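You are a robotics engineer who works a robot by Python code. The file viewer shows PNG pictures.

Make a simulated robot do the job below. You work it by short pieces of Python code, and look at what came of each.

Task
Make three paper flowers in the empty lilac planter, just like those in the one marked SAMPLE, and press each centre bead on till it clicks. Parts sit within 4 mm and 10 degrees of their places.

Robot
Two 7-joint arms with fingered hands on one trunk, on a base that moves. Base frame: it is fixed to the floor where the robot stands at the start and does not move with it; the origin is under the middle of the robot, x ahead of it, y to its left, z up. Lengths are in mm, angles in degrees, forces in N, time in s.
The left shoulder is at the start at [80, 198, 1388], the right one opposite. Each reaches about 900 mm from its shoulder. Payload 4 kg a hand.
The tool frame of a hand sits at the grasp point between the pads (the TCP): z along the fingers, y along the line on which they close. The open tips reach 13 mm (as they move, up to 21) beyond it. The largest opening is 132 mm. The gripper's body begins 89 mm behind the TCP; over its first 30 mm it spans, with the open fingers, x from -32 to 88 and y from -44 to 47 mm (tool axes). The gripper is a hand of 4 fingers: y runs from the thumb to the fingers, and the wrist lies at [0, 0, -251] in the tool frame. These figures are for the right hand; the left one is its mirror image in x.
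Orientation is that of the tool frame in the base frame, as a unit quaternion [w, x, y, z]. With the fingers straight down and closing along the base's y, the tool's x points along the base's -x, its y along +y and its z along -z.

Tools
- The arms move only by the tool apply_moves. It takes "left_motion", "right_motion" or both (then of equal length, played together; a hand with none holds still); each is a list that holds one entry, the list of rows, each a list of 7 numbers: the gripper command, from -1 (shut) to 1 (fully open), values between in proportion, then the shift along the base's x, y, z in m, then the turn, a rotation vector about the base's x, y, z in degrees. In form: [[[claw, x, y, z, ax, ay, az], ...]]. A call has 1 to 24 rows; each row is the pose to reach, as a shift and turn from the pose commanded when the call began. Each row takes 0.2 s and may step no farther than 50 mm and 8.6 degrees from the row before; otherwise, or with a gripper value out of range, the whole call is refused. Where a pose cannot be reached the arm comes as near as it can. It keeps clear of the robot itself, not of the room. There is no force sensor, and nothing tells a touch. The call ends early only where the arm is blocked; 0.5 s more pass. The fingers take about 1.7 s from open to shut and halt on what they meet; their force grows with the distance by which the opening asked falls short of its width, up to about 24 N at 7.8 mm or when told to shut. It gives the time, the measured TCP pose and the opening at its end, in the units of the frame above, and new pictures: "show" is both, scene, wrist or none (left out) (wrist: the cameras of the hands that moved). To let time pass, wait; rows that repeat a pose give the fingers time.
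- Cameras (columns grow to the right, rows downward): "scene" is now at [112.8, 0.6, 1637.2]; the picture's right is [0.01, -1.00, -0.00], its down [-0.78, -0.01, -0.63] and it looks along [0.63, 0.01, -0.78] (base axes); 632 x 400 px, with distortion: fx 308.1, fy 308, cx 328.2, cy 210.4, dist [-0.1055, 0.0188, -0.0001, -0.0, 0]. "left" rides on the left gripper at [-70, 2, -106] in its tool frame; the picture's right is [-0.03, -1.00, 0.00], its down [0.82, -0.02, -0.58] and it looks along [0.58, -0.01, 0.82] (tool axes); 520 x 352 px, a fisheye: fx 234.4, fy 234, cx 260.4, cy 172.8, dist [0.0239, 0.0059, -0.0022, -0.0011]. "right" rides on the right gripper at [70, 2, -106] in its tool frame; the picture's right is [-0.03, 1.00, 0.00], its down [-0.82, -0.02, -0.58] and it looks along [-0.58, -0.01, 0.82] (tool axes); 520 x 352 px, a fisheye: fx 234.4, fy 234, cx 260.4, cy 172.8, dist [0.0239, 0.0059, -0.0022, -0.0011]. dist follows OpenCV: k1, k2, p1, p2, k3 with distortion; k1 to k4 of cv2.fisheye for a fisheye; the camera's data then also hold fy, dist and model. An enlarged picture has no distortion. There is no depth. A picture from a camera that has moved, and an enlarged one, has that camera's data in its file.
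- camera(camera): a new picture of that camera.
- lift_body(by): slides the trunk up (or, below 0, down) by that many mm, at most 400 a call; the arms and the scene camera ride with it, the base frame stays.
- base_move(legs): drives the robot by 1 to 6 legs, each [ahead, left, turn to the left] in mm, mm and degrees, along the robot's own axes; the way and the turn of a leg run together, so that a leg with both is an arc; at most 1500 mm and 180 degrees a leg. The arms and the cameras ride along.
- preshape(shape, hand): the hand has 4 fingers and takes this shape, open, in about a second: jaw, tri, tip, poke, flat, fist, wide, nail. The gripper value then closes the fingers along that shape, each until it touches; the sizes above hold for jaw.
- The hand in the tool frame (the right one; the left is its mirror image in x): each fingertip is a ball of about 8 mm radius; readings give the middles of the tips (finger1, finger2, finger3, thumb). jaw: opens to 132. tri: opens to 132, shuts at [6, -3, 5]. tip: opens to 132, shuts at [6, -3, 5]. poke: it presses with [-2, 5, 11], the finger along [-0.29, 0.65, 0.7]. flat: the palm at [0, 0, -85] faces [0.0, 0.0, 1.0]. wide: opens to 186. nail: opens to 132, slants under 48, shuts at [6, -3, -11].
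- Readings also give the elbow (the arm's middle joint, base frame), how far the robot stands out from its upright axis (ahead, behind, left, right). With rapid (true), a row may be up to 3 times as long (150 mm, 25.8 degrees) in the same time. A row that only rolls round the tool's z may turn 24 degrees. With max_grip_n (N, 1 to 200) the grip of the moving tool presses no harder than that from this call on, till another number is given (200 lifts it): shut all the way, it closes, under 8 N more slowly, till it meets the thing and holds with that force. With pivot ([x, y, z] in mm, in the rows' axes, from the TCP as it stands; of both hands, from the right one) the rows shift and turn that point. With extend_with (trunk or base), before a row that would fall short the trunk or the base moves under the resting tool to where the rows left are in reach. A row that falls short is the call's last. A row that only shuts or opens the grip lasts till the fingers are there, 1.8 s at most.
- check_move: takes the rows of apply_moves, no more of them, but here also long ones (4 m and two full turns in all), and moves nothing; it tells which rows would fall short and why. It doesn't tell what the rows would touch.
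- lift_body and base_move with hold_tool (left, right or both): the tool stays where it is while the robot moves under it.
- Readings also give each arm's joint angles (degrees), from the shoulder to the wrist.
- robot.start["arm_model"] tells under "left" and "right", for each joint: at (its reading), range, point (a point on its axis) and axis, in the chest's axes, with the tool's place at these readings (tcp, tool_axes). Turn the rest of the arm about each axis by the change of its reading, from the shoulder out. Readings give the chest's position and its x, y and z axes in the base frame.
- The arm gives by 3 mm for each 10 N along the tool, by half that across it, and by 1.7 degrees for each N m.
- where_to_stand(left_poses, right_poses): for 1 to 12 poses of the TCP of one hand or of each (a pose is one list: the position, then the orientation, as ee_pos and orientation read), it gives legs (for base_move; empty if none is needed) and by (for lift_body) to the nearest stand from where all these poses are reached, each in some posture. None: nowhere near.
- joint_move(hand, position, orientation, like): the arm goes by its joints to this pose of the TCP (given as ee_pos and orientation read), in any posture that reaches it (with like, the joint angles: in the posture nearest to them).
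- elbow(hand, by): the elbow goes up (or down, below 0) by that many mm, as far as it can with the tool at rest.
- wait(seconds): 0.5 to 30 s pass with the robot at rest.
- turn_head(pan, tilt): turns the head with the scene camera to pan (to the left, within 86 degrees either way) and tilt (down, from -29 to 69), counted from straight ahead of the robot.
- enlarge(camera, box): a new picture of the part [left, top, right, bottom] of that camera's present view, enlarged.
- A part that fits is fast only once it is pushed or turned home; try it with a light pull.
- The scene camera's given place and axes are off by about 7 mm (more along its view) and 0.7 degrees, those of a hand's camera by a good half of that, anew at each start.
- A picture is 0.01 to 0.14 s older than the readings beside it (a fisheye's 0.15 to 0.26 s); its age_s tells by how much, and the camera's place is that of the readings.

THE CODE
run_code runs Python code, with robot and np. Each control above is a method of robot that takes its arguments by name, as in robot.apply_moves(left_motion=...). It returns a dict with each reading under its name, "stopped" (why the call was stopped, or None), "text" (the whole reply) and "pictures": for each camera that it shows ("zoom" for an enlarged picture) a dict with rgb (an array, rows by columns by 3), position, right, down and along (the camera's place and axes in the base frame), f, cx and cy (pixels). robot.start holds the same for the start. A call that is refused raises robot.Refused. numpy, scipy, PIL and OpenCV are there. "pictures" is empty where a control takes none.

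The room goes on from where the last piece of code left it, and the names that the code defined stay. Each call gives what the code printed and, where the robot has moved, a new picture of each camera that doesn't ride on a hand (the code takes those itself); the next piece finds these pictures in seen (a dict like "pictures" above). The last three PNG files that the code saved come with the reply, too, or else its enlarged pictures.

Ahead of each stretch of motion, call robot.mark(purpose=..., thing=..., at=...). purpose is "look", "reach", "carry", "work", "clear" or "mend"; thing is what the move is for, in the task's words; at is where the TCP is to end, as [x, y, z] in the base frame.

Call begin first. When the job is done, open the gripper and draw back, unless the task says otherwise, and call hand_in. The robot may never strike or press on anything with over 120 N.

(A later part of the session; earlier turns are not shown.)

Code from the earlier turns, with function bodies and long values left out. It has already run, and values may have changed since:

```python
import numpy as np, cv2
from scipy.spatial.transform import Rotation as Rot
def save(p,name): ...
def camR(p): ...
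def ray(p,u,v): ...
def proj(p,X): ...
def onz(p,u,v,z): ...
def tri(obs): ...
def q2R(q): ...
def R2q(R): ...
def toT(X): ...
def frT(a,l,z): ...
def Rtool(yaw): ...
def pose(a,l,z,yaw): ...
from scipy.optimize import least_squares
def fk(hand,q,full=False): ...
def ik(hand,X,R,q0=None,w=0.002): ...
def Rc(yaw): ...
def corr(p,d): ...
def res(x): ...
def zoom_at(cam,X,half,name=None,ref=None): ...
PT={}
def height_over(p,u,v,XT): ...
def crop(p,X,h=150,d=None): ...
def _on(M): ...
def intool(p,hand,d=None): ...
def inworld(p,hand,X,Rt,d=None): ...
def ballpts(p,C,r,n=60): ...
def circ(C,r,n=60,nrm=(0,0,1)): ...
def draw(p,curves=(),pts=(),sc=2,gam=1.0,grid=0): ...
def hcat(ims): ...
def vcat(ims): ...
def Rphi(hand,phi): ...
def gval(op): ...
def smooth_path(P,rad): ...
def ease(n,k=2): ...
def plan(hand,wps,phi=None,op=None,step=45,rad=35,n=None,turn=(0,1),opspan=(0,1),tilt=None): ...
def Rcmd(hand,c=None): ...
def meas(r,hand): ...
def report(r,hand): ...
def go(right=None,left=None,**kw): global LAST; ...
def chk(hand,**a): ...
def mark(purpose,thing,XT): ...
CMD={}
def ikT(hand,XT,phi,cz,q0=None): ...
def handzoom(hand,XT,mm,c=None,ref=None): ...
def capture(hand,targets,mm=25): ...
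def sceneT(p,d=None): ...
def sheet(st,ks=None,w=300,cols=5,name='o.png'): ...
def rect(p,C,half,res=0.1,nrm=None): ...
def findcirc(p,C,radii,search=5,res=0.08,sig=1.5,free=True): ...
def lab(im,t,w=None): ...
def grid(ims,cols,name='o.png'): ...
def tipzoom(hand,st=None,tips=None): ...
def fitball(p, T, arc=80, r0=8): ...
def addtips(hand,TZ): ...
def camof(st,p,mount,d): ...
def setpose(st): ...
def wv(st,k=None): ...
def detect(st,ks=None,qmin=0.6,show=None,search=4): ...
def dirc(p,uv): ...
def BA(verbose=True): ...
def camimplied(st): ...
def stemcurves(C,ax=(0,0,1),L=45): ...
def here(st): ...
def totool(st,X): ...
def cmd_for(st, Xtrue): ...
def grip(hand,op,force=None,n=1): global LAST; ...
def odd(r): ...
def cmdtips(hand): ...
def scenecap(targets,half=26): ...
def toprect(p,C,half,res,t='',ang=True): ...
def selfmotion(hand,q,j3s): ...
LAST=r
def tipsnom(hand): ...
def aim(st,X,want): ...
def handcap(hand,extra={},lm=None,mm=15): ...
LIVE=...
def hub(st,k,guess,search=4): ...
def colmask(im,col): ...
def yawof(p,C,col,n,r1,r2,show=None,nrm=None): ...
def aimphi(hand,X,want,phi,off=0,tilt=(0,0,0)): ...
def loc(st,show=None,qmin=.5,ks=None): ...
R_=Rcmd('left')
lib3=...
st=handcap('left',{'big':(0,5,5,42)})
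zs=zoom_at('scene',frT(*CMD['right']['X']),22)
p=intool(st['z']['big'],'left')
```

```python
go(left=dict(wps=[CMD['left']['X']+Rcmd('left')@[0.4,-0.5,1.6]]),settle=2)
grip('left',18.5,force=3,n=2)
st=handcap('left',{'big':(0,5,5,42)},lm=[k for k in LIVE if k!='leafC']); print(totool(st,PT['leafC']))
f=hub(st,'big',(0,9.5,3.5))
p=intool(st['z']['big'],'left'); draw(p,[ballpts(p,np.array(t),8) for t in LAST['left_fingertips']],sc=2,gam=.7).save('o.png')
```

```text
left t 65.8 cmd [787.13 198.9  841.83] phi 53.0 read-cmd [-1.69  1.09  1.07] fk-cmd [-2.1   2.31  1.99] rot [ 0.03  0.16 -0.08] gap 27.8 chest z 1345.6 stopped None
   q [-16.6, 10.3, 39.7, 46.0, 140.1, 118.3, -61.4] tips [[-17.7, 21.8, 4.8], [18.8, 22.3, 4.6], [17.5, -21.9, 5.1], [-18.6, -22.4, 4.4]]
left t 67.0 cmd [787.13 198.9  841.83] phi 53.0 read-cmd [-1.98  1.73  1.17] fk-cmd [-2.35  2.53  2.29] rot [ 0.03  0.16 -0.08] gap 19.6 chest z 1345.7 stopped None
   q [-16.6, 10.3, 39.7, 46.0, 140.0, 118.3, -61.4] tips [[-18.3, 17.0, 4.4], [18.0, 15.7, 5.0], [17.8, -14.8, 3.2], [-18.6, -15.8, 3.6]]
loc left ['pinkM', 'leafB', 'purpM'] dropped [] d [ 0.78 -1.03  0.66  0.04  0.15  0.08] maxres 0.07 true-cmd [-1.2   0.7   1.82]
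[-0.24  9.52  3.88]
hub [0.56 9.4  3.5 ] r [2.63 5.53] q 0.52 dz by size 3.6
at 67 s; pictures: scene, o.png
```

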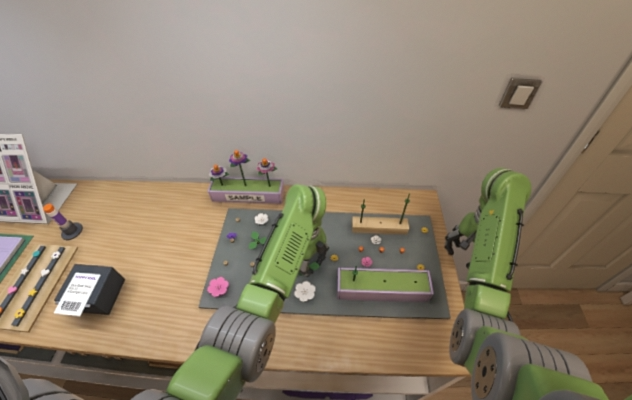

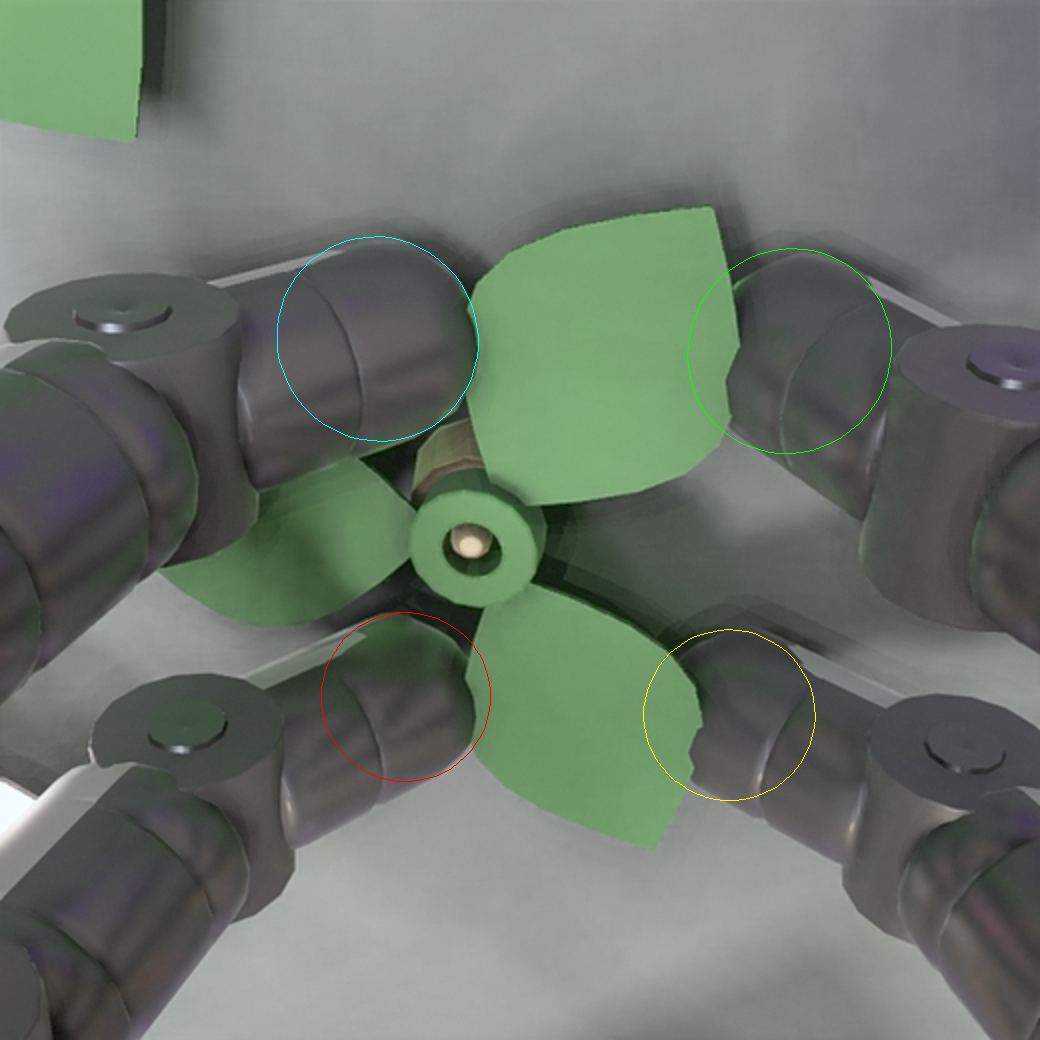

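```python
p=intool(st['z']['big'],'left')
def fitpose(p,model,uv,x0,w=None):
    model=np.array(model,float); uv=np.array(uv,float)
    def f(x): return (proj(p,Rot.from_rotvec(np.radians(x[3:])).apply(model)+x[:3])-uv).ravel()
    s=least_squares(f,x0); return s.x,np.abs(s.fun).max()
mod=[[0,0,0],[-31.18,-18,0],[31.18,-18,0],[-15.0,-0.9,1.2],[15,-0.9,1.2]]
x,e=fitpose(p,mod[:3],np.array([(470,547),(712,207),(655,849)])/2,[0,9,3,-5,0,0]); print(x,e)
x,e=fitpose(p,mod[:3],np.array([(470,547),(712,207),(655,849)])/2,[0,9,3,15,0,0]); print(x,e)
z=handzoom('left',PT['leafC'],14)
zs=zoom_at('scene',frT(*PT['leafC']),22)
hcat([draw(intool(z,'left'),sc=1,gam=.7),draw(zs,sc=1,gam=.7)]).save('o.png')
```

```text
[-1.22  9.45  0.98 13.54 -1.28 -0.56] 1.1368683772161603e-13
[-1.22  9.45  0.98 13.54 -1.28 -0.56] 7.726725925749633e-10
at 67 s; pictures: o.png
```

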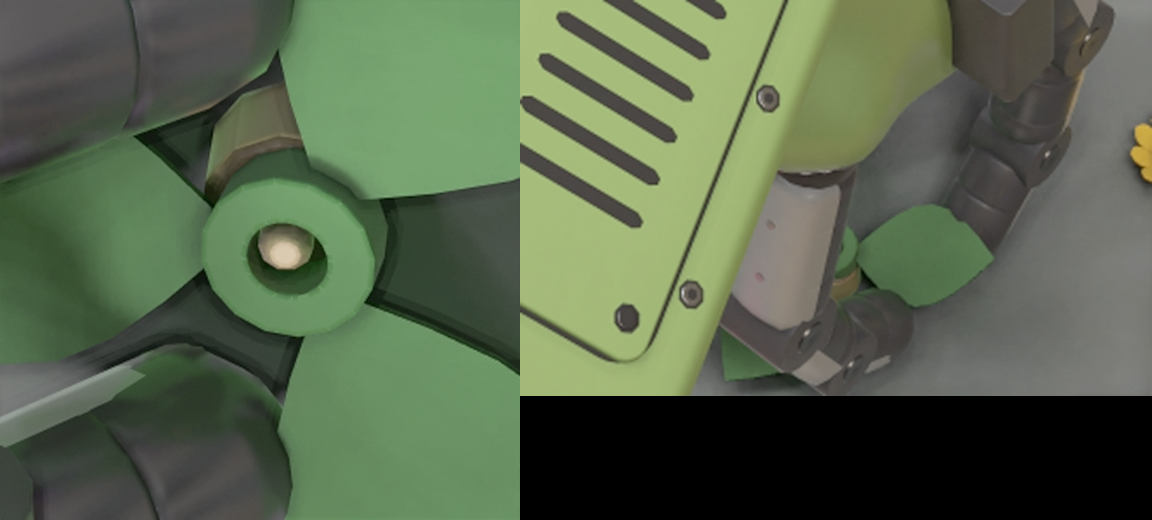

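```python
mark('carry','first leaves',(719.9,72,935))
go(left=dict(wps=[CMD['left']['X']+[0,0,4]],step=2),settle=2)
st=handcap('left',{'big':(0,5,5,42)},lm=[k for k in LIVE if k!='leafC']); print(totool(st,PT['leafC']))
p=intool(st['z']['big'],'left'); draw(p,sc=2,gam=.7).save('o.png')
```

```text
left t 68.1 cmd [787.13 198.9  845.83] phi 53.0 read-cmd [-2.12  1.48  0.67] fk-cmd [-2.68  2.97  0.59] rot [ 0.12  0.22 -0.08] gap 19.3 chest z 1345.7 stopped None
   q [-16.5, 10.2, 40.1, 46.0, 139.7, 119.0, -61.8] tips [[-18.3, 17.0, 4.4], [18.0, 15.7, 5.0], [17.8, -14.8, 3.2], [-18.6, -15.8, 3.6]]
loc left ['pinkM', 'leafB', 'purpM', 'crownA'] dropped [] d [ 0.89 -0.09  0.08  0.    0.14  0.08] maxres 0.06 true-cmd [-1.23  1.4   0.75]
[0.29 9.06 6.82]
at 68 s; pictures: scene, o.png
```

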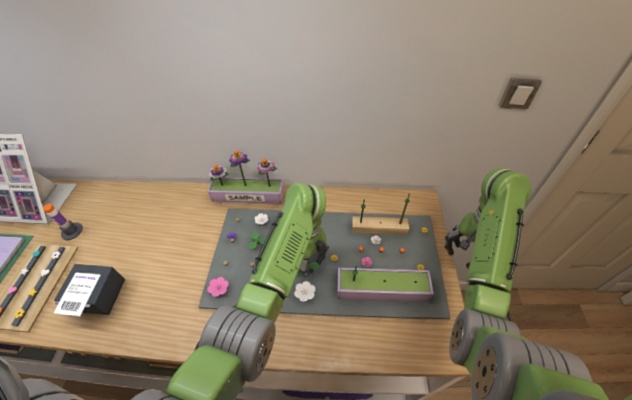

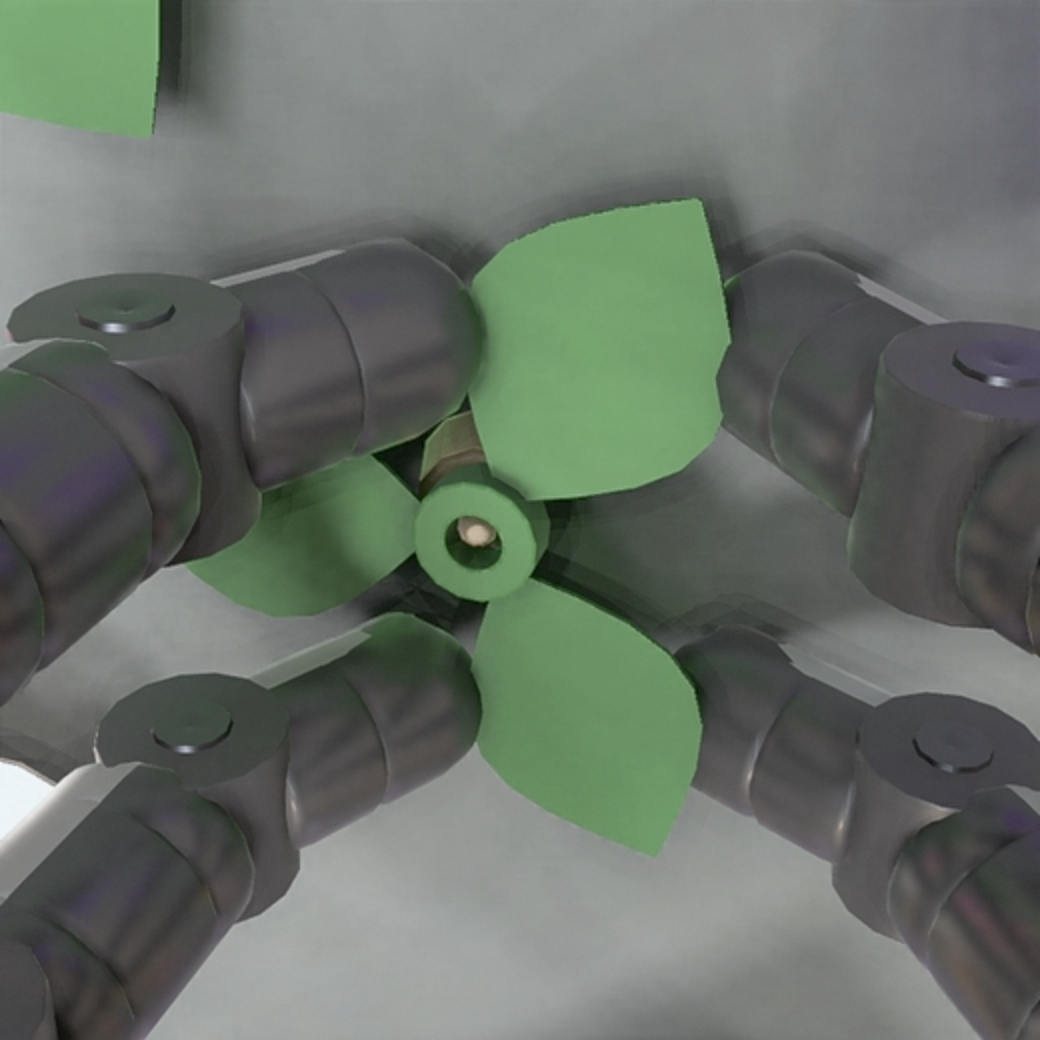

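```python
x,e=fitpose(p,mod[:3],np.array([(474,540),(699,198),(655,857)])/2,[0,9,3,15,0,0]); print(x,e)
z=handzoom('left',PT['leafC'],14)
zs=zoom_at('scene',frT(*PT['leafC']),22)
hcat([draw(intool(z,'left'),sc=1,gam=.7),draw(zs,sc=1,gam=.7)]).save('o.png')
```

```text
[ 0.31  9.26  4.69 17.58  3.44 -1.65] 7.389644451905042e-13
at 68 s; pictures: o.png
```

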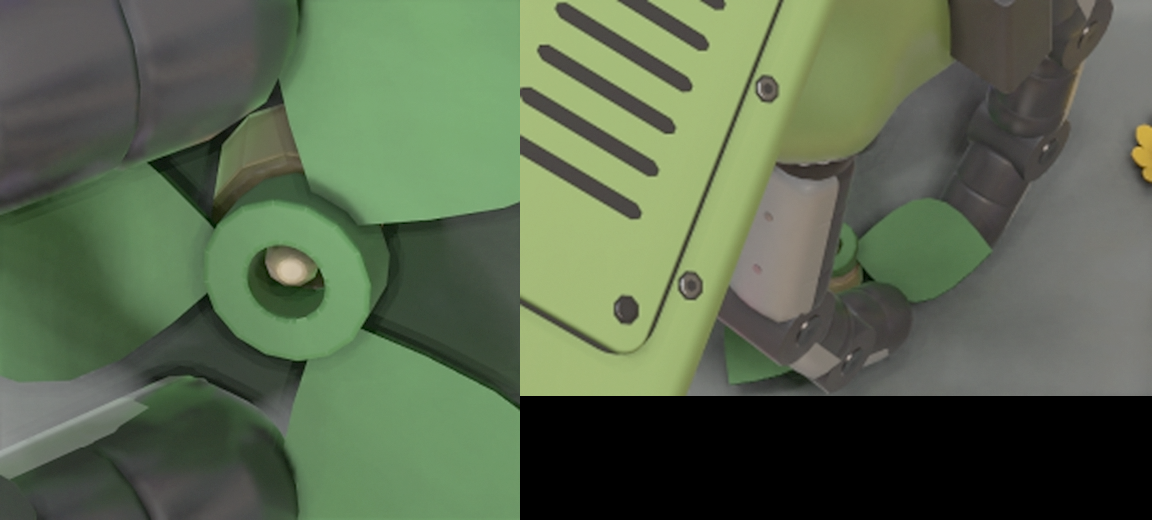

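```python
mark('mend','first leaves',CMD['left']['X']+[0,0,-2])
go(left=dict(wps=[CMD['left']['X']+[0,0,-2]],op=28),settle=3,max_grip_n=7)
st=handcap('left',{'big':(0,5,5,42)},lm=[k for k in LIVE if k!='leafC']); print(totool(st,PT['leafC']))
f=hub(st,'big',(0,9.5,5.3))
p=intool(st['z']['big'],'left'); draw(p,[ballpts(p,t,8) for t in tipsnom('left')],sc=2,gam=.7).save('o.png')
```

```text
left t 69.4 cmd [787.13 198.9  843.83] phi 53.0 read-cmd [0.1  0.67 2.07] fk-cmd [-1.03  1.58  2.59] rot [ 0.    0.   -0.08] gap 27.4 chest z 1345.7 stopped None
   q [-16.6, 10.4, 39.9, 46.0, 139.9, 118.6, -61.6] tips [[-17.6, 20.6, 4.6], [18.0, 21.5, 5.3], [18.3, -20.8, 5.5], [-18.0, -20.8, 4.7]]
loc left ['pinkM', 'leafB', 'purpM'] dropped [] d [ 0.14 -0.45  0.15  0.04  0.18  0.05] maxres 0.07 true-cmd [0.24 0.23 2.21]
[ 0.25 10.95  6.26]
hub [ 0.28 10.24  5.3 ] r [2.61 5.69] q 0.86 dz by size 0.6
at 69 s; pictures: scene, o.png
```

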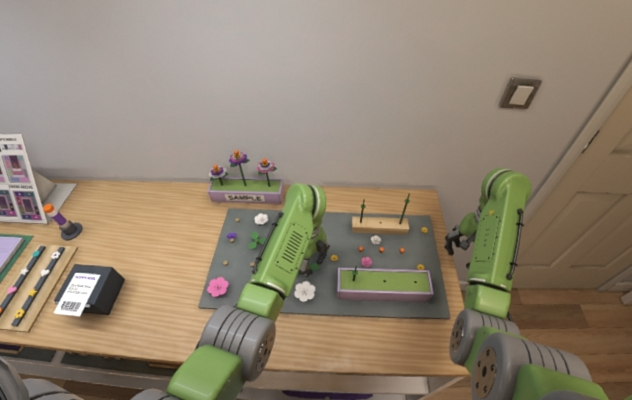

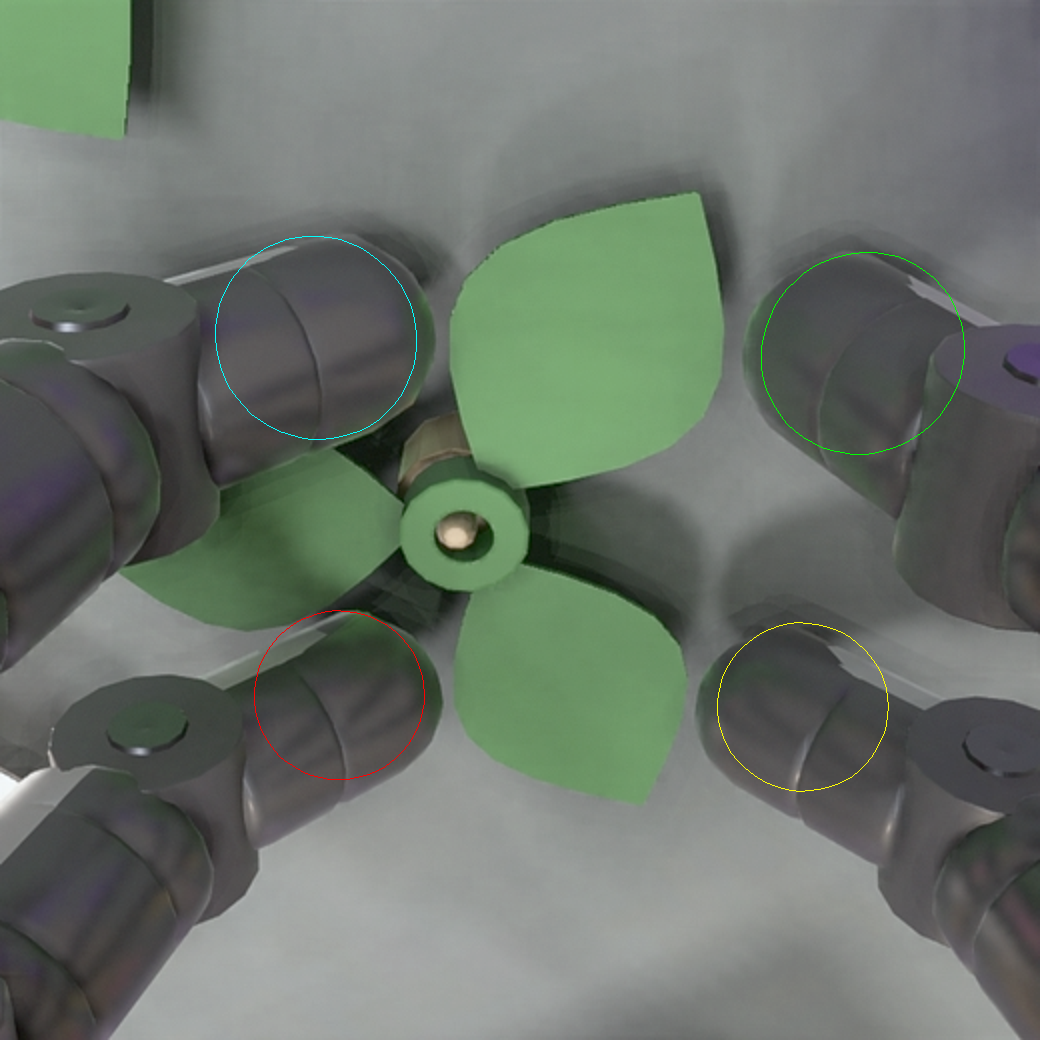

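```python
mark('reach','first leaves',CMD['left']['X']+[0,0,-1])
go(left=dict(wps=[CMD['left']['X']+[0,0,-1]]),settle=2)
grip('left',0,force=2,n=2)
st=handcap('left',{'big':(0,5,5,42)},lm=[k for k in LIVE if k!='leafC']); print(totool(st,PT['leafC']))
f=hub(st,'big',(0,9.5,5.3))
p=intool(st['z']['big'],'left'); draw(p,sc=2,gam=.7).save('o.png')
```

```text
left t 70.1 cmd [787.13 198.9  842.83] phi 53.0 read-cmd [-0.11  1.03  1.67] fk-cmd [-0.87  1.44  3.06] rot [ 0.03  0.16 -0.08] gap 27.6 chest z 1345.7 stopped None
   q [-16.6, 10.5, 39.8, 45.9, 140.0, 118.5, -61.5] tips [[-18.4, 21.9, 6.3], [18.0, 21.5, 5.3], [17.8, -22.1, 5.1], [-17.8, -21.7, 4.9]]
left t 71.1 cmd [787.13 198.9  842.83] phi 53.0 read-cmd [-0.11  1.03  1.57] fk-cmd [-0.53  1.59  3.06] rot [ 0.03  0.16 -0.08] gap 19.3 chest z 1345.7 stopped None
   q [-16.6, 10.5, 39.8, 45.9, 140.0, 118.4, -61.5] tips [[-18.5, 16.8, 4.8], [18.6, 17.6, 5.2], [17.5, -16.9, 5.4], [-17.8, -18.0, 4.7]]
loc left ['pinkM', 'leafB', 'purpM'] dropped [] d [ 0.1  -0.44  0.85  0.04  0.11  0.05] maxres 0.05 true-cmd [-0.02  0.59  2.41]
[ 0.39 10.53  5.47]
hub [0.72 9.63 5.3 ] r [2.63 5.74] q 0.86 dz by size -0.3
at 71 s; pictures: scene, o.png
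```

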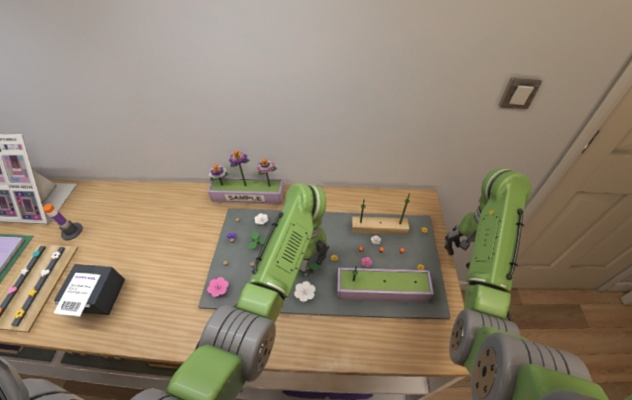

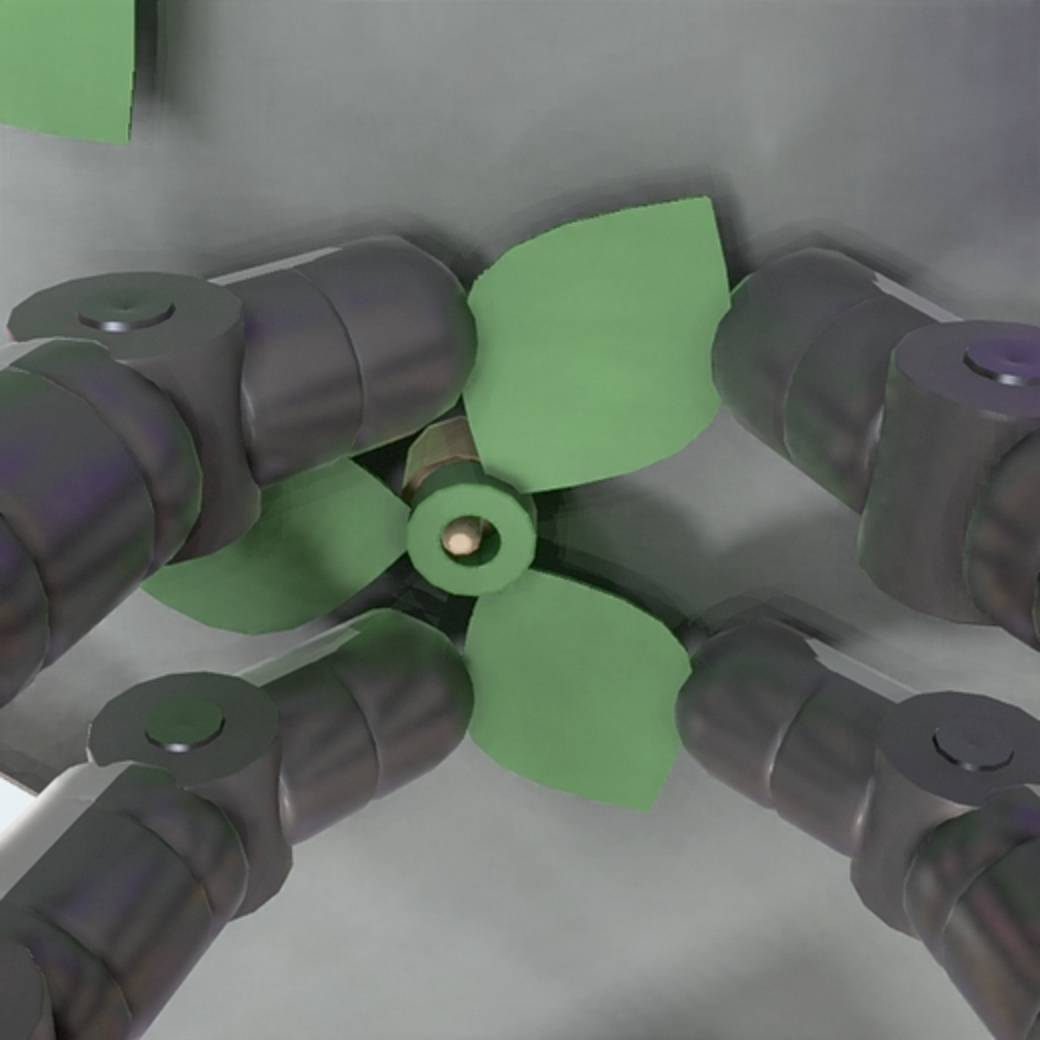

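```python
mark('carry','first leaves',(719.9,72,935))
X=CMD['left']['X']; dv=Rcmd('left')@[-0.2,0.6,0]
go(left=dict(wps=[X+dv+[0,0,1.5],X+dv+[0,0,9]],step=2.5,rad=.5),settle=1)
st=handcap('left',{'big':(0,5,5,42)},lm=[k for k in LIVE if k!='leafC']); print(totool(st,PT['leafC']))
f=hub(st,'big',(0,9.5,5.3))
p=intool(st['z']['big'],'left'); draw(p,sc=2,gam=.7).save('o.png')
```

```text
left t 72.6 cmd [786.77 199.42 851.83] phi 53.0 read-cmd [-1.18  0.4   1.77] fk-cmd [-1.47  2.56  2.7 ] rot [ 0.    0.   -0.08] gap 19.1 chest z 1345.7 stopped None
   q [-16.5, 9.6, 41.5, 46.4, 138.8, 120.4, -62.7] tips [[-18.5, 16.8, 4.8], [18.6, 17.6, 5.2], [17.7, -17.9, 5.3], [-17.8, -18.0, 4.7]]
loc left ['pinkM', 'leafB', 'purpM', 'crownA'] dropped [] d [ 0.72  0.36 -0.28  0.05  0.13  0.07] maxres 0.05 true-cmd [-0.46  0.77  1.49]
[ 0.46  9.46 13.53]
hub [0.95 9.68 5.3 ] r [2.66 5.77] q 0.91 dz by size -0.9
at 73 s; pictures: scene, o.png
```

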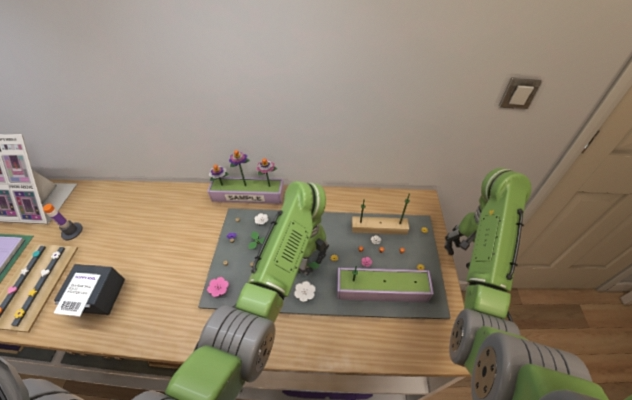

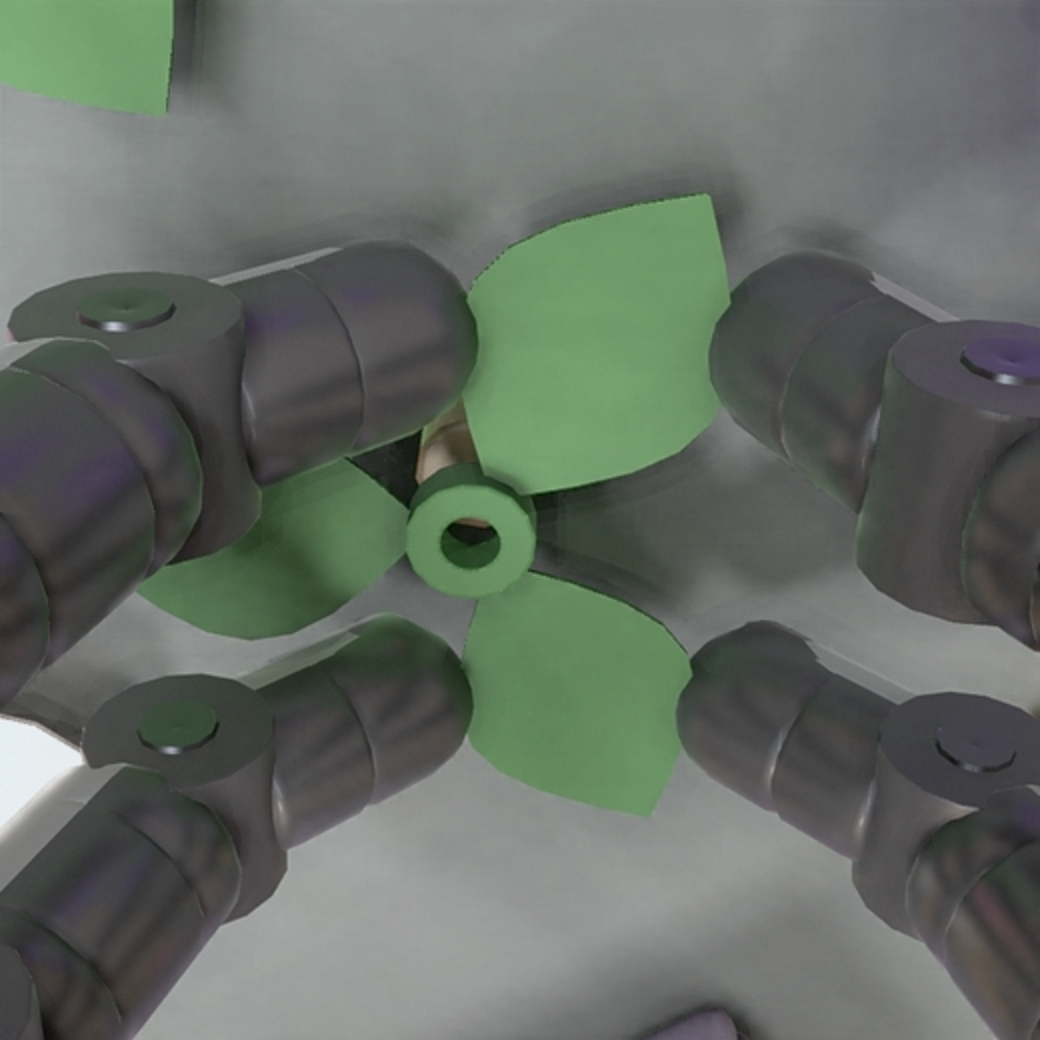

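```python
LIVE.remove('leafC')
PIN={'S':PT['hL']+[0,0,75]}
off=here(st)[0]-st['c']['X']
T=aimphi('left',PIN['S']+[0,0,13],(0.5,9.7,8.8),59.5,off); print(T)
go(left=dict(wps=[(780,190,925),(748,122,T[2]+10),T],phi=59.5,step=35))
st=handcap('left',{'big':(0,5,5,42),'hub':(0,9,14,18)}); print(totool(st,PIN['S']))
f=hub(st,'hub',(0.5,9.7,4.5))
ss=loc(scenecap({'top':np.r_[PIN['S'],22],**{k:PT[k] for k in('hM','hR','pinkL','pinkS','whiteS','crownC','crownB','whiteM','leafA')}}),ks=LIVE)
C=PIN['S']-[0,0,30]
hcat([draw(wv(st,'big'),stemcurves(C),sc=1,gam=.7),draw(wv(st,'hub'),stemcurves(C),sc=1,gam=.7),draw(wv(ss,'top'),stemcurves(C),sc=1,gam=.7)]).save('o.png')
```

```text
[728.96  74.6  972.35]
left t 74.7 cmd [728.96  74.6  972.35] phi 59.5 read-cmd [-0.99 -0.19  1.65] fk-cmd [-2.7  -0.13  0.08] rot [-0.09 -0.07  0.08] gap 19.1 chest z 1344.0 stopped None
   q [-32.9, 7.0, 58.7, 46.8, 120.7, 146.9, -58.0] tips [[-18.5, 16.8, 4.8], [18.6, 17.6, 5.2], [17.7, -17.9, 5.3], [-17.3, -17.2, 5.2]]
loc left ['hM', 'crownA', 'pinkS', 'whiteS', 'crownC'] dropped [] d [ 0.48  0.31 -0.2   0.08  0.04 -0.08] maxres 0.03 true-cmd [-0.51  0.12  1.45]
[-0.07  9.99 21.76]
hub [0.06 9.62 4.5 ] r [2.67 5.7 ] q 0.82 dz by size 0.5
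loc scene ['hM', 'hR', 'crownC', 'crownB', 'leafA', 'pinkL', 'whiteM'] dropped [] d [ 0.12  0.16  0.1  -0.02 -0.01 -0.  ] maxres 0.14
at 75 s; pictures: scene, o.png
```

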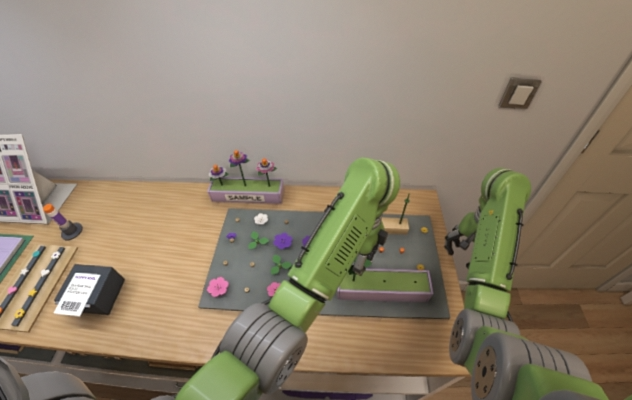

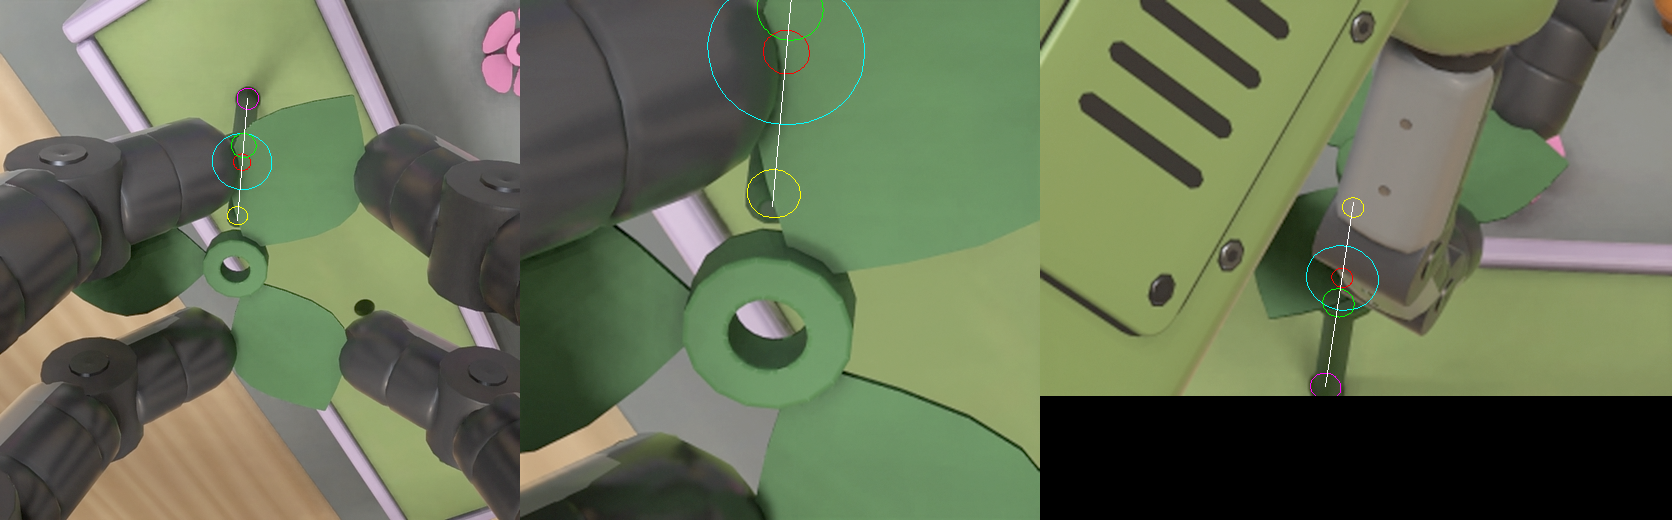

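```python
T=aim(st,PIN['S'],(0.3,9.62,11)); print(T-CMD['left']['X'])
go(left=dict(wps=[T],step=5))
st=handcap('left',{'hub':(0,9,8,14)}); print(totool(st,PIN['S']))
f=hub(st,'hub',(0.3,9.6,4.7))
draw(wv(st,'hub'),stemcurves(C),sc=1,gam=.7).save('o.png')
```

```text
[ -0.13   0.51 -10.76]
left t 75.8 cmd [728.84  75.11 961.59] phi 59.5 read-cmd [-3.27 -0.67  1.71] fk-cmd [-3.24  0.45 -0.36] rot [-0.25 -0.05  0.08] gap 19.1 chest z 1344.0 stopped None
   q [-32.8, 6.8, 56.7, 48.1, 122.2, 145.1, -56.6] tips [[-18.5, 16.8, 4.8], [18.6, 17.6, 5.2], [17.7, -17.9, 5.3], [-17.3, -17.2, 5.2]]
loc left ['hR', 'crownA', 'pinkS', 'whiteS', 'crownC'] dropped [] d [ 1.8   0.75  1.27 -0.    0.02 -0.04] maxres 0.09 true-cmd [-1.46  0.08  2.99]
[-0.27  8.84 12.52]
hub [0.14 9.6  4.7 ] r [2.67 5.7 ] q 0.8 dz by size 0.3
at 76 s; pictures: scene, o.png
```

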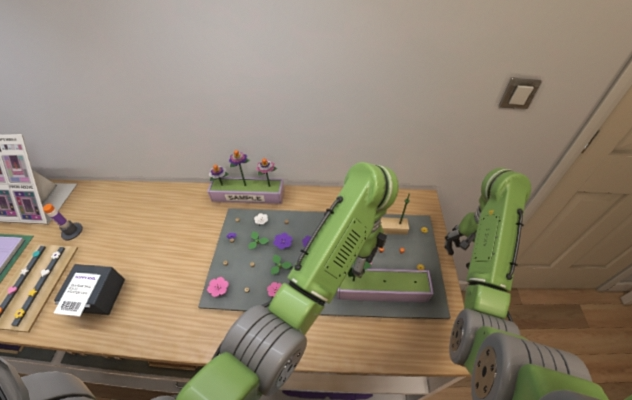

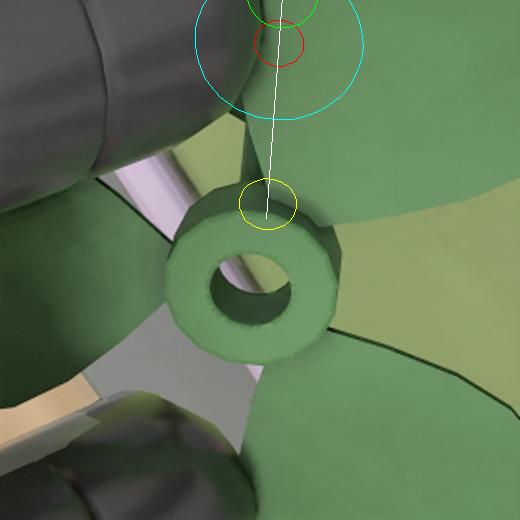

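```python
T=aim(st,PIN['S'],(0.2,9.6,3.0)); X=CMD['left']['X']; print(T-X)
go(left=dict(wps=[[T[0],T[1],X[2]-1.5],T],step=3,rad=.5))
st=handcap('left',{'hub':(0,9,6,14)}); print(totool(st,PIN['S']))
f=hub(st,'hub',(0.3,9.6,4.7))
draw(wv(st,'hub'),stemcurves(C),sc=1,gam=.7).save('o.png')
```

```text
[ 0.9  -0.01 -9.52]
left t 77.4 cmd [729.73  75.1  952.06] phi 59.5 read-cmd [-1.   -1.5   2.94] fk-cmd [-1.61  0.03  0.12] rot [-0.25 -0.05  0.08] gap 17.1 chest z 1344.0 stopped None
   q [-32.7, 7.5, 54.4, 48.8, 123.8, 143.0, -55.1] tips [[-18.4, 14.0, 3.6], [17.9, 16.5, 5.3], [17.6, -15.6, 4.9], [-17.9, -14.9, 5.3]]
loc left ['hR', 'crownA', 'pinkS', 'whiteS', 'crownC'] dropped [] d [ 0.43  1.02 -1.37  0.09  0.07 -0.05] maxres 0.04 true-cmd [-0.57 -0.48  1.57]
[ 0.18 10.65  1.59]
hub [-1.07  9.63  4.7 ] r [2.48 5.54] q 0.46 dz by size 3.6
at 78 s; pictures: scene, o.png
```

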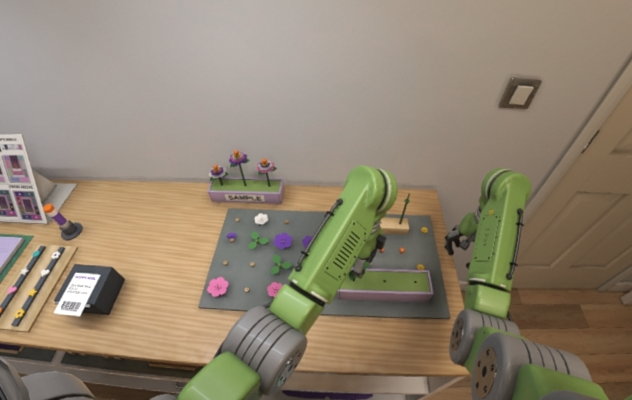

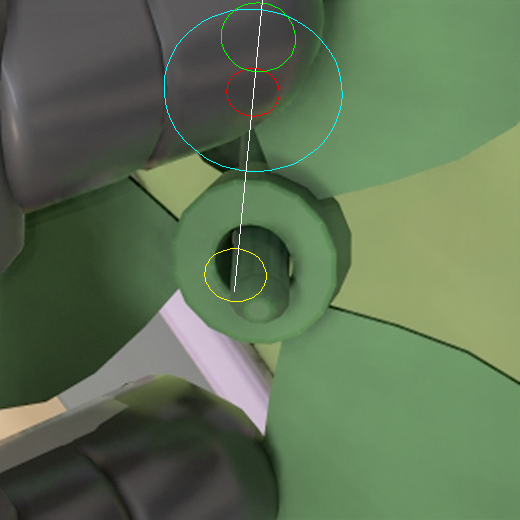

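```python
z=handzoom('left',CMD['left']['X']+Rcmd('left')@[0,5,5],42)
draw(intool(z,'left'),sc=2,gam=.7).save('o.png')
```

```text
at 81 s; pictures: o.png
```

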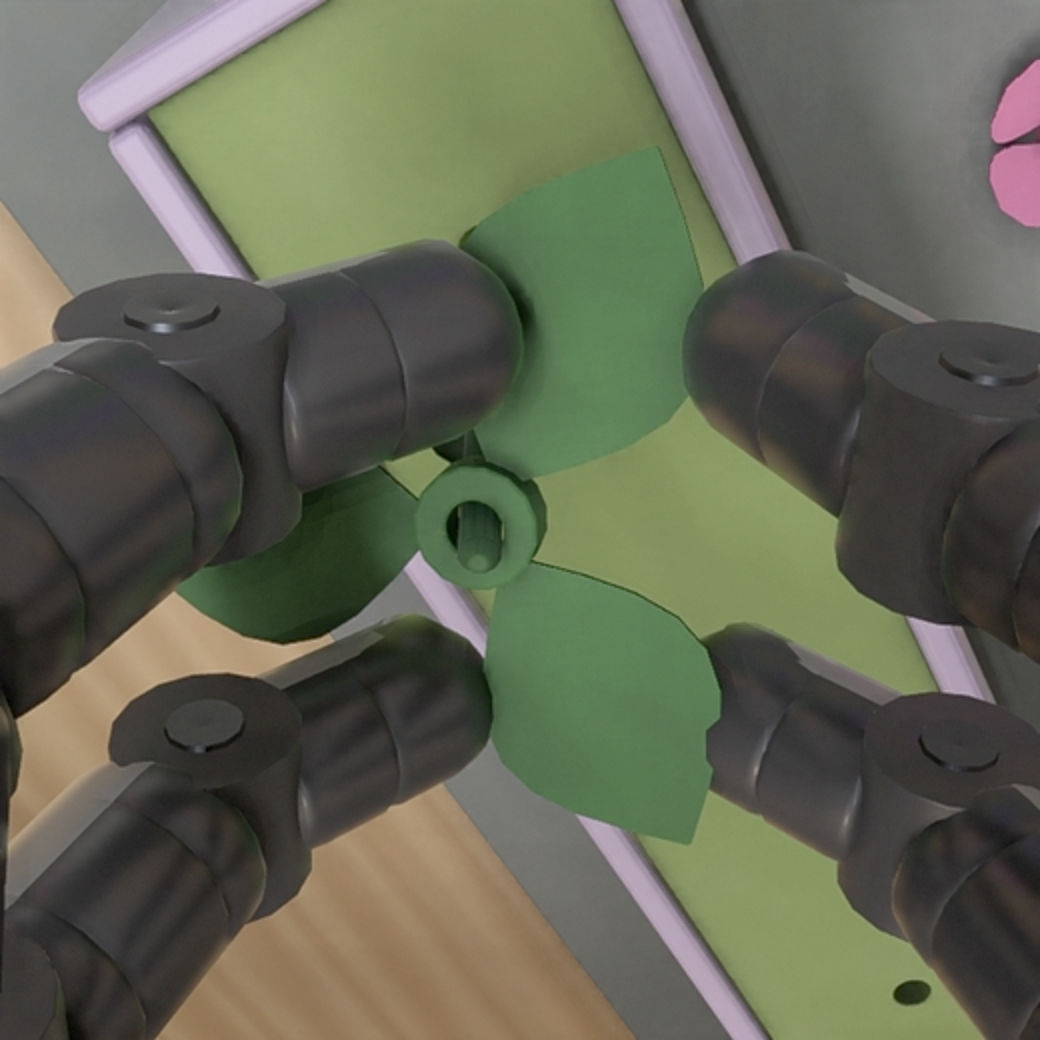

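```python
mark('clear','first leaves',CMD['left']['X'])
grip('left',29,force=7,n=2)
st=handcap('left',{'big':(0,5,25,45)})
ss=loc(scenecap({'top':np.r_[PIN['S']-[0,0,20],22],**{k:PT[k] for k in('hM','hR','pinkL','pinkS','whiteS','crownC','crownB','whiteM','leafA')}}),ks=LIVE)
hcat([draw(wv(st,'big'),stemcurves(C),sc=1,gam=.7),draw(wv(ss,'top'),stemcurves(C),sc=1,gam=.7)]).save('o.png')
```

```text
left t 82.2 cmd [729.73  75.1  952.06] phi 59.5 read-cmd [-0.87 -1.57  3.14] fk-cmd [-2.14 -0.5  -0.08] rot [0.   0.   0.08] gap 31.0 chest z 1344.0 stopped None
   q [-32.8, 7.6, 54.4, 48.6, 123.7, 143.1, -55.2] tips [[-17.8, 22.4, 5.0], [17.9, 21.9, 5.2], [18.2, -22.1, 5.7], [-19.5, -22.4, 5.3]]
loc left ['hR', 'crownA', 'pinkS', 'whiteS', 'crownC'] dropped [] d [ 0.44  0.9  -1.29 -0.02  0.06 -0.06] maxres 0.05 true-cmd [-0.44 -0.67  1.84]
loc scene ['hM', 'hR', 'pinkS', 'crownC', 'crownB', 'leafA', 'pinkL', 'whiteM'] dropped [] d [ 0.08  0.48  0.08 -0.03 -0.01  0.  ] maxres 0.18
at 82 s; pictures: scene, o.png
```

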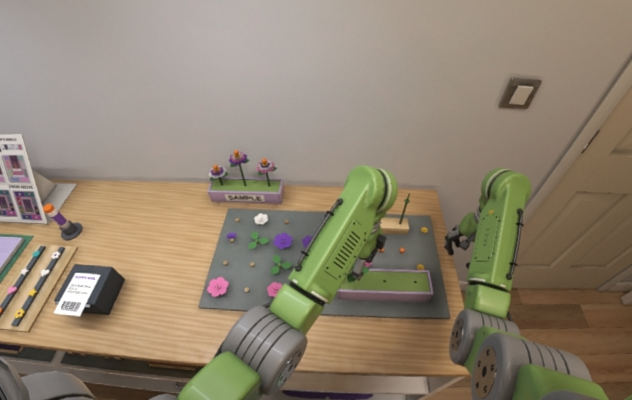

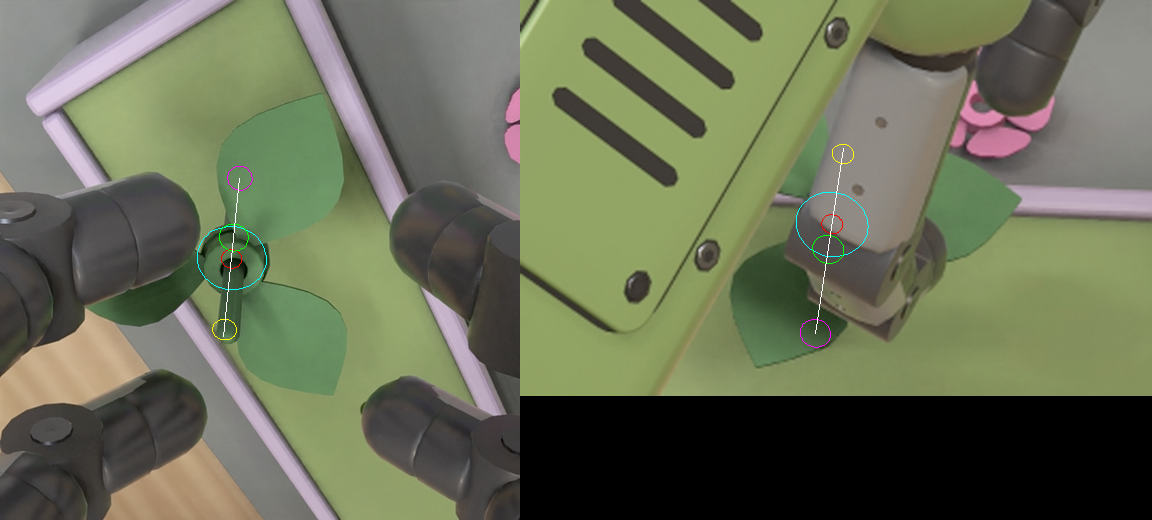

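```python
p=wv(st,'big'); tp=[onz(p,u,v,926.3)-PT['hL'] for u,v in[(322,93),(334,395)]]
print([(np.degrees(np.arctan2(t[1],t[0]))%120,np.hypot(*t[:2])) for t in tp])
PINOBS=[(wv(st,'big'),231,335)]
mark('reach','large white petal',(700.4,205.9,849))
T=PT['whiteL']+[0.8,0,32]
go(left=dict(wps=[(728,78,978),(705,180,975),T+[0,0,25],T],phi=85,op=46,turn=(.15,.85),step=40),max_grip_n=20)
st=handcap('left',{'big':(0,0,28,42)}); print(totool(st,PT['whiteL']))
ss=loc(scenecap({'top':np.r_[PIN['S']-[0,0,20],22],**{k:PT[k] for k in('hM','hR','pinkL','pinkS','whiteS','crownC','crownB','whiteM','leafA','crownA')}}),ks=LIVE)
sh=[]; print(yawof(wv(st,'big'),PT['whiteL']+[0,0,3.5],'white',6,21,30,sh)); print(yawof(wv(ss,'top'),PT['hL']+[0,0,48.5],'leaf',3,12,36,sh))
hcat([toprect(wv(st,'big'),PT['whiteL']+[0,0,3.5],35,.1),draw(wv(ss,'top'),stemcurves(C),sc=1,gam=.7)]).save('o.png')
```

```text
[(np.float64(34.60380899613016), np.float64(36.20449172831639)), (np.float64(36.65499404311035), np.float64(36.64694238906501))]
left t 84.4 cmd [701.17 205.88 871.79] phi 85 read-cmd [-1.39 -0.1   0.81] fk-cmd [-2.45  0.11  1.27] rot [-0.02  0.16 -0.05] gap 46.5 chest z 1348.8 stopped None
   q [-19.1, -11.2, 50.3, 66.7, 130.3, 134.1, -36.8] tips [[-17.6, 31.0, 4.8], [18.2, 31.1, 5.1], [18.3, -30.5, 5.7], [-17.4, -30.5, 4.9]]
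loc left ['pinkM', 'whiteL', 'leafB', 'purpM', 'purpL', 'crownA'] dropped [] d [-0.78 -0.36  4.37 -0.08  0.06  0.11] maxres 0.08 true-cmd [-2.18 -0.46  5.18]
[-0.65 -1.44 37.18]
loc scene ['hM', 'hR', 'crownA', 'pinkS', 'whiteS', 'crownC', 'crownB', 'leafA', 'pinkL', 'whiteM'] dropped [] d [ 0.17  0.18  0.02 -0.01 -0.01  0.01] maxres 0.23
(np.float64(-5.40017406170547), np.float64(0.2350669111506954))
(np.float64(35.0827767187156), np.float64(0.6096022274774026))
at 84 s; pictures: scene, o.png
```

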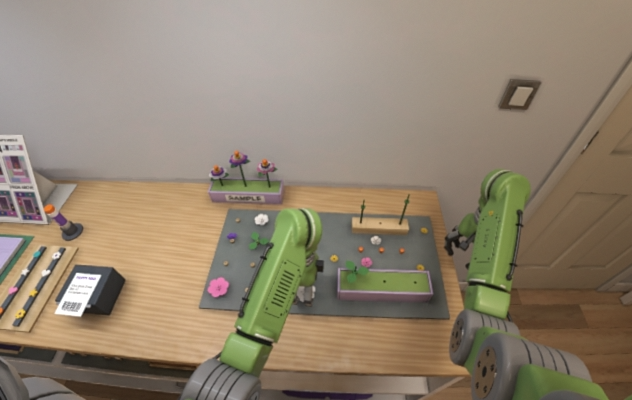

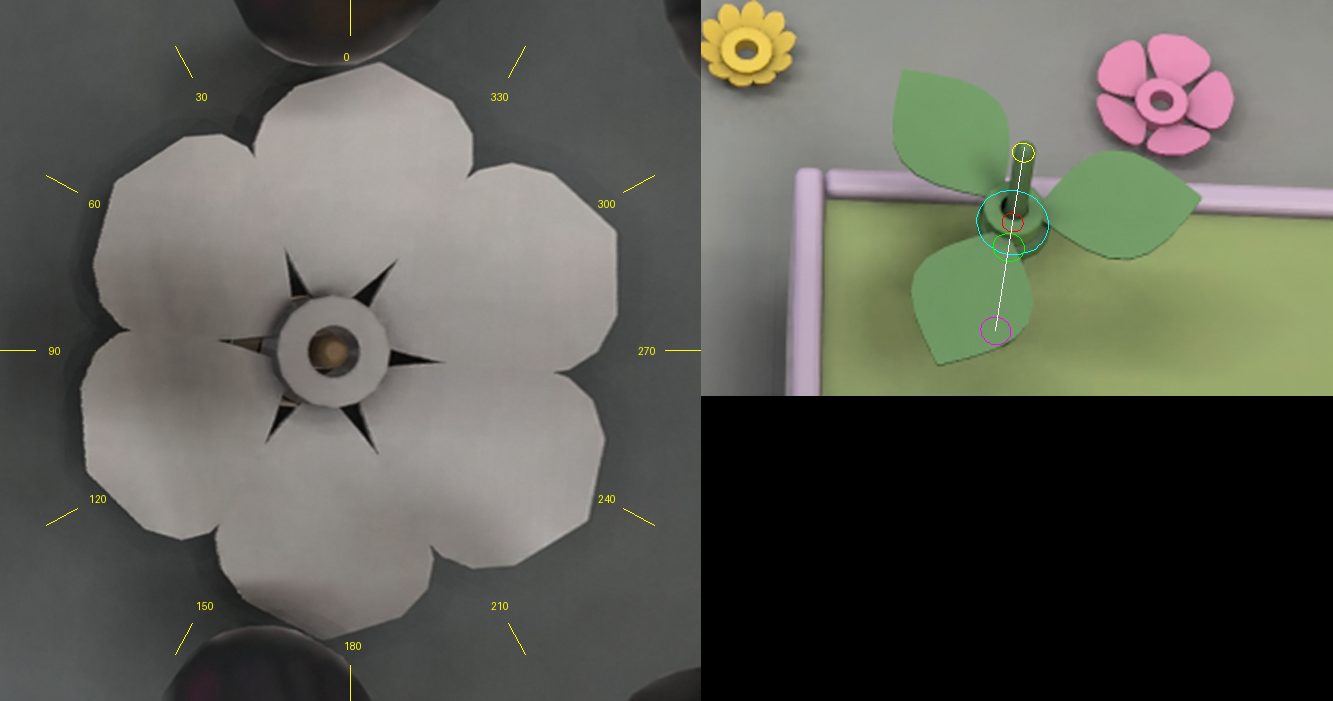

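```python
lib3=lib3.replace("settle=1,**kw","settle=2,**kw"); open('lib3.py','w').write(lib3); exec(lib3)
T=aim(st,PT['whiteL'],(0,0,8.2)); T[2]=PT['whiteL'][2]+8.2-1.6; print(T)
mark('reach','large white petal',T)
go(left=dict(wps=[T+[0,0,12],T],step=9,rad=4))
st=handcap('left',{'big':(0,0,6,42)}); print(totool(st,PT['whiteL']))
p=intool(st['z']['big'],'left'); draw(p,[ballpts(p,t,8) for t in tipsnom('left')],sc=2,gam=.7).save('o.png')
```

```text
[702.57 206.35 846.39]
left t 85.7 cmd [702.57 206.35 846.39] phi 85 read-cmd [-2.68  1.85  0.91] fk-cmd [-2.4   1.51  1.68] rot [-0.02  0.16 -0.14] gap 46.5 chest z 1348.8 stopped None
   q [-18.8, -9.7, 45.7, 66.6, 134.0, 128.5, -33.4] tips [[-17.6, 31.0, 4.8], [18.2, 31.1, 5.1], [18.3, -30.5, 5.7], [-17.4, -30.5, 4.9]]
loc left ['whiteL', 'leafB', 'purpM', 'purpL'] dropped [] d [ 0.43 -1.22 -0.15 -0.01  0.1  -0.05] maxres 0.06 true-cmd [-2.25  0.63  0.76]
[ 1.09 -0.17  7.36]
at 86 s; pictures: scene, o.png
```

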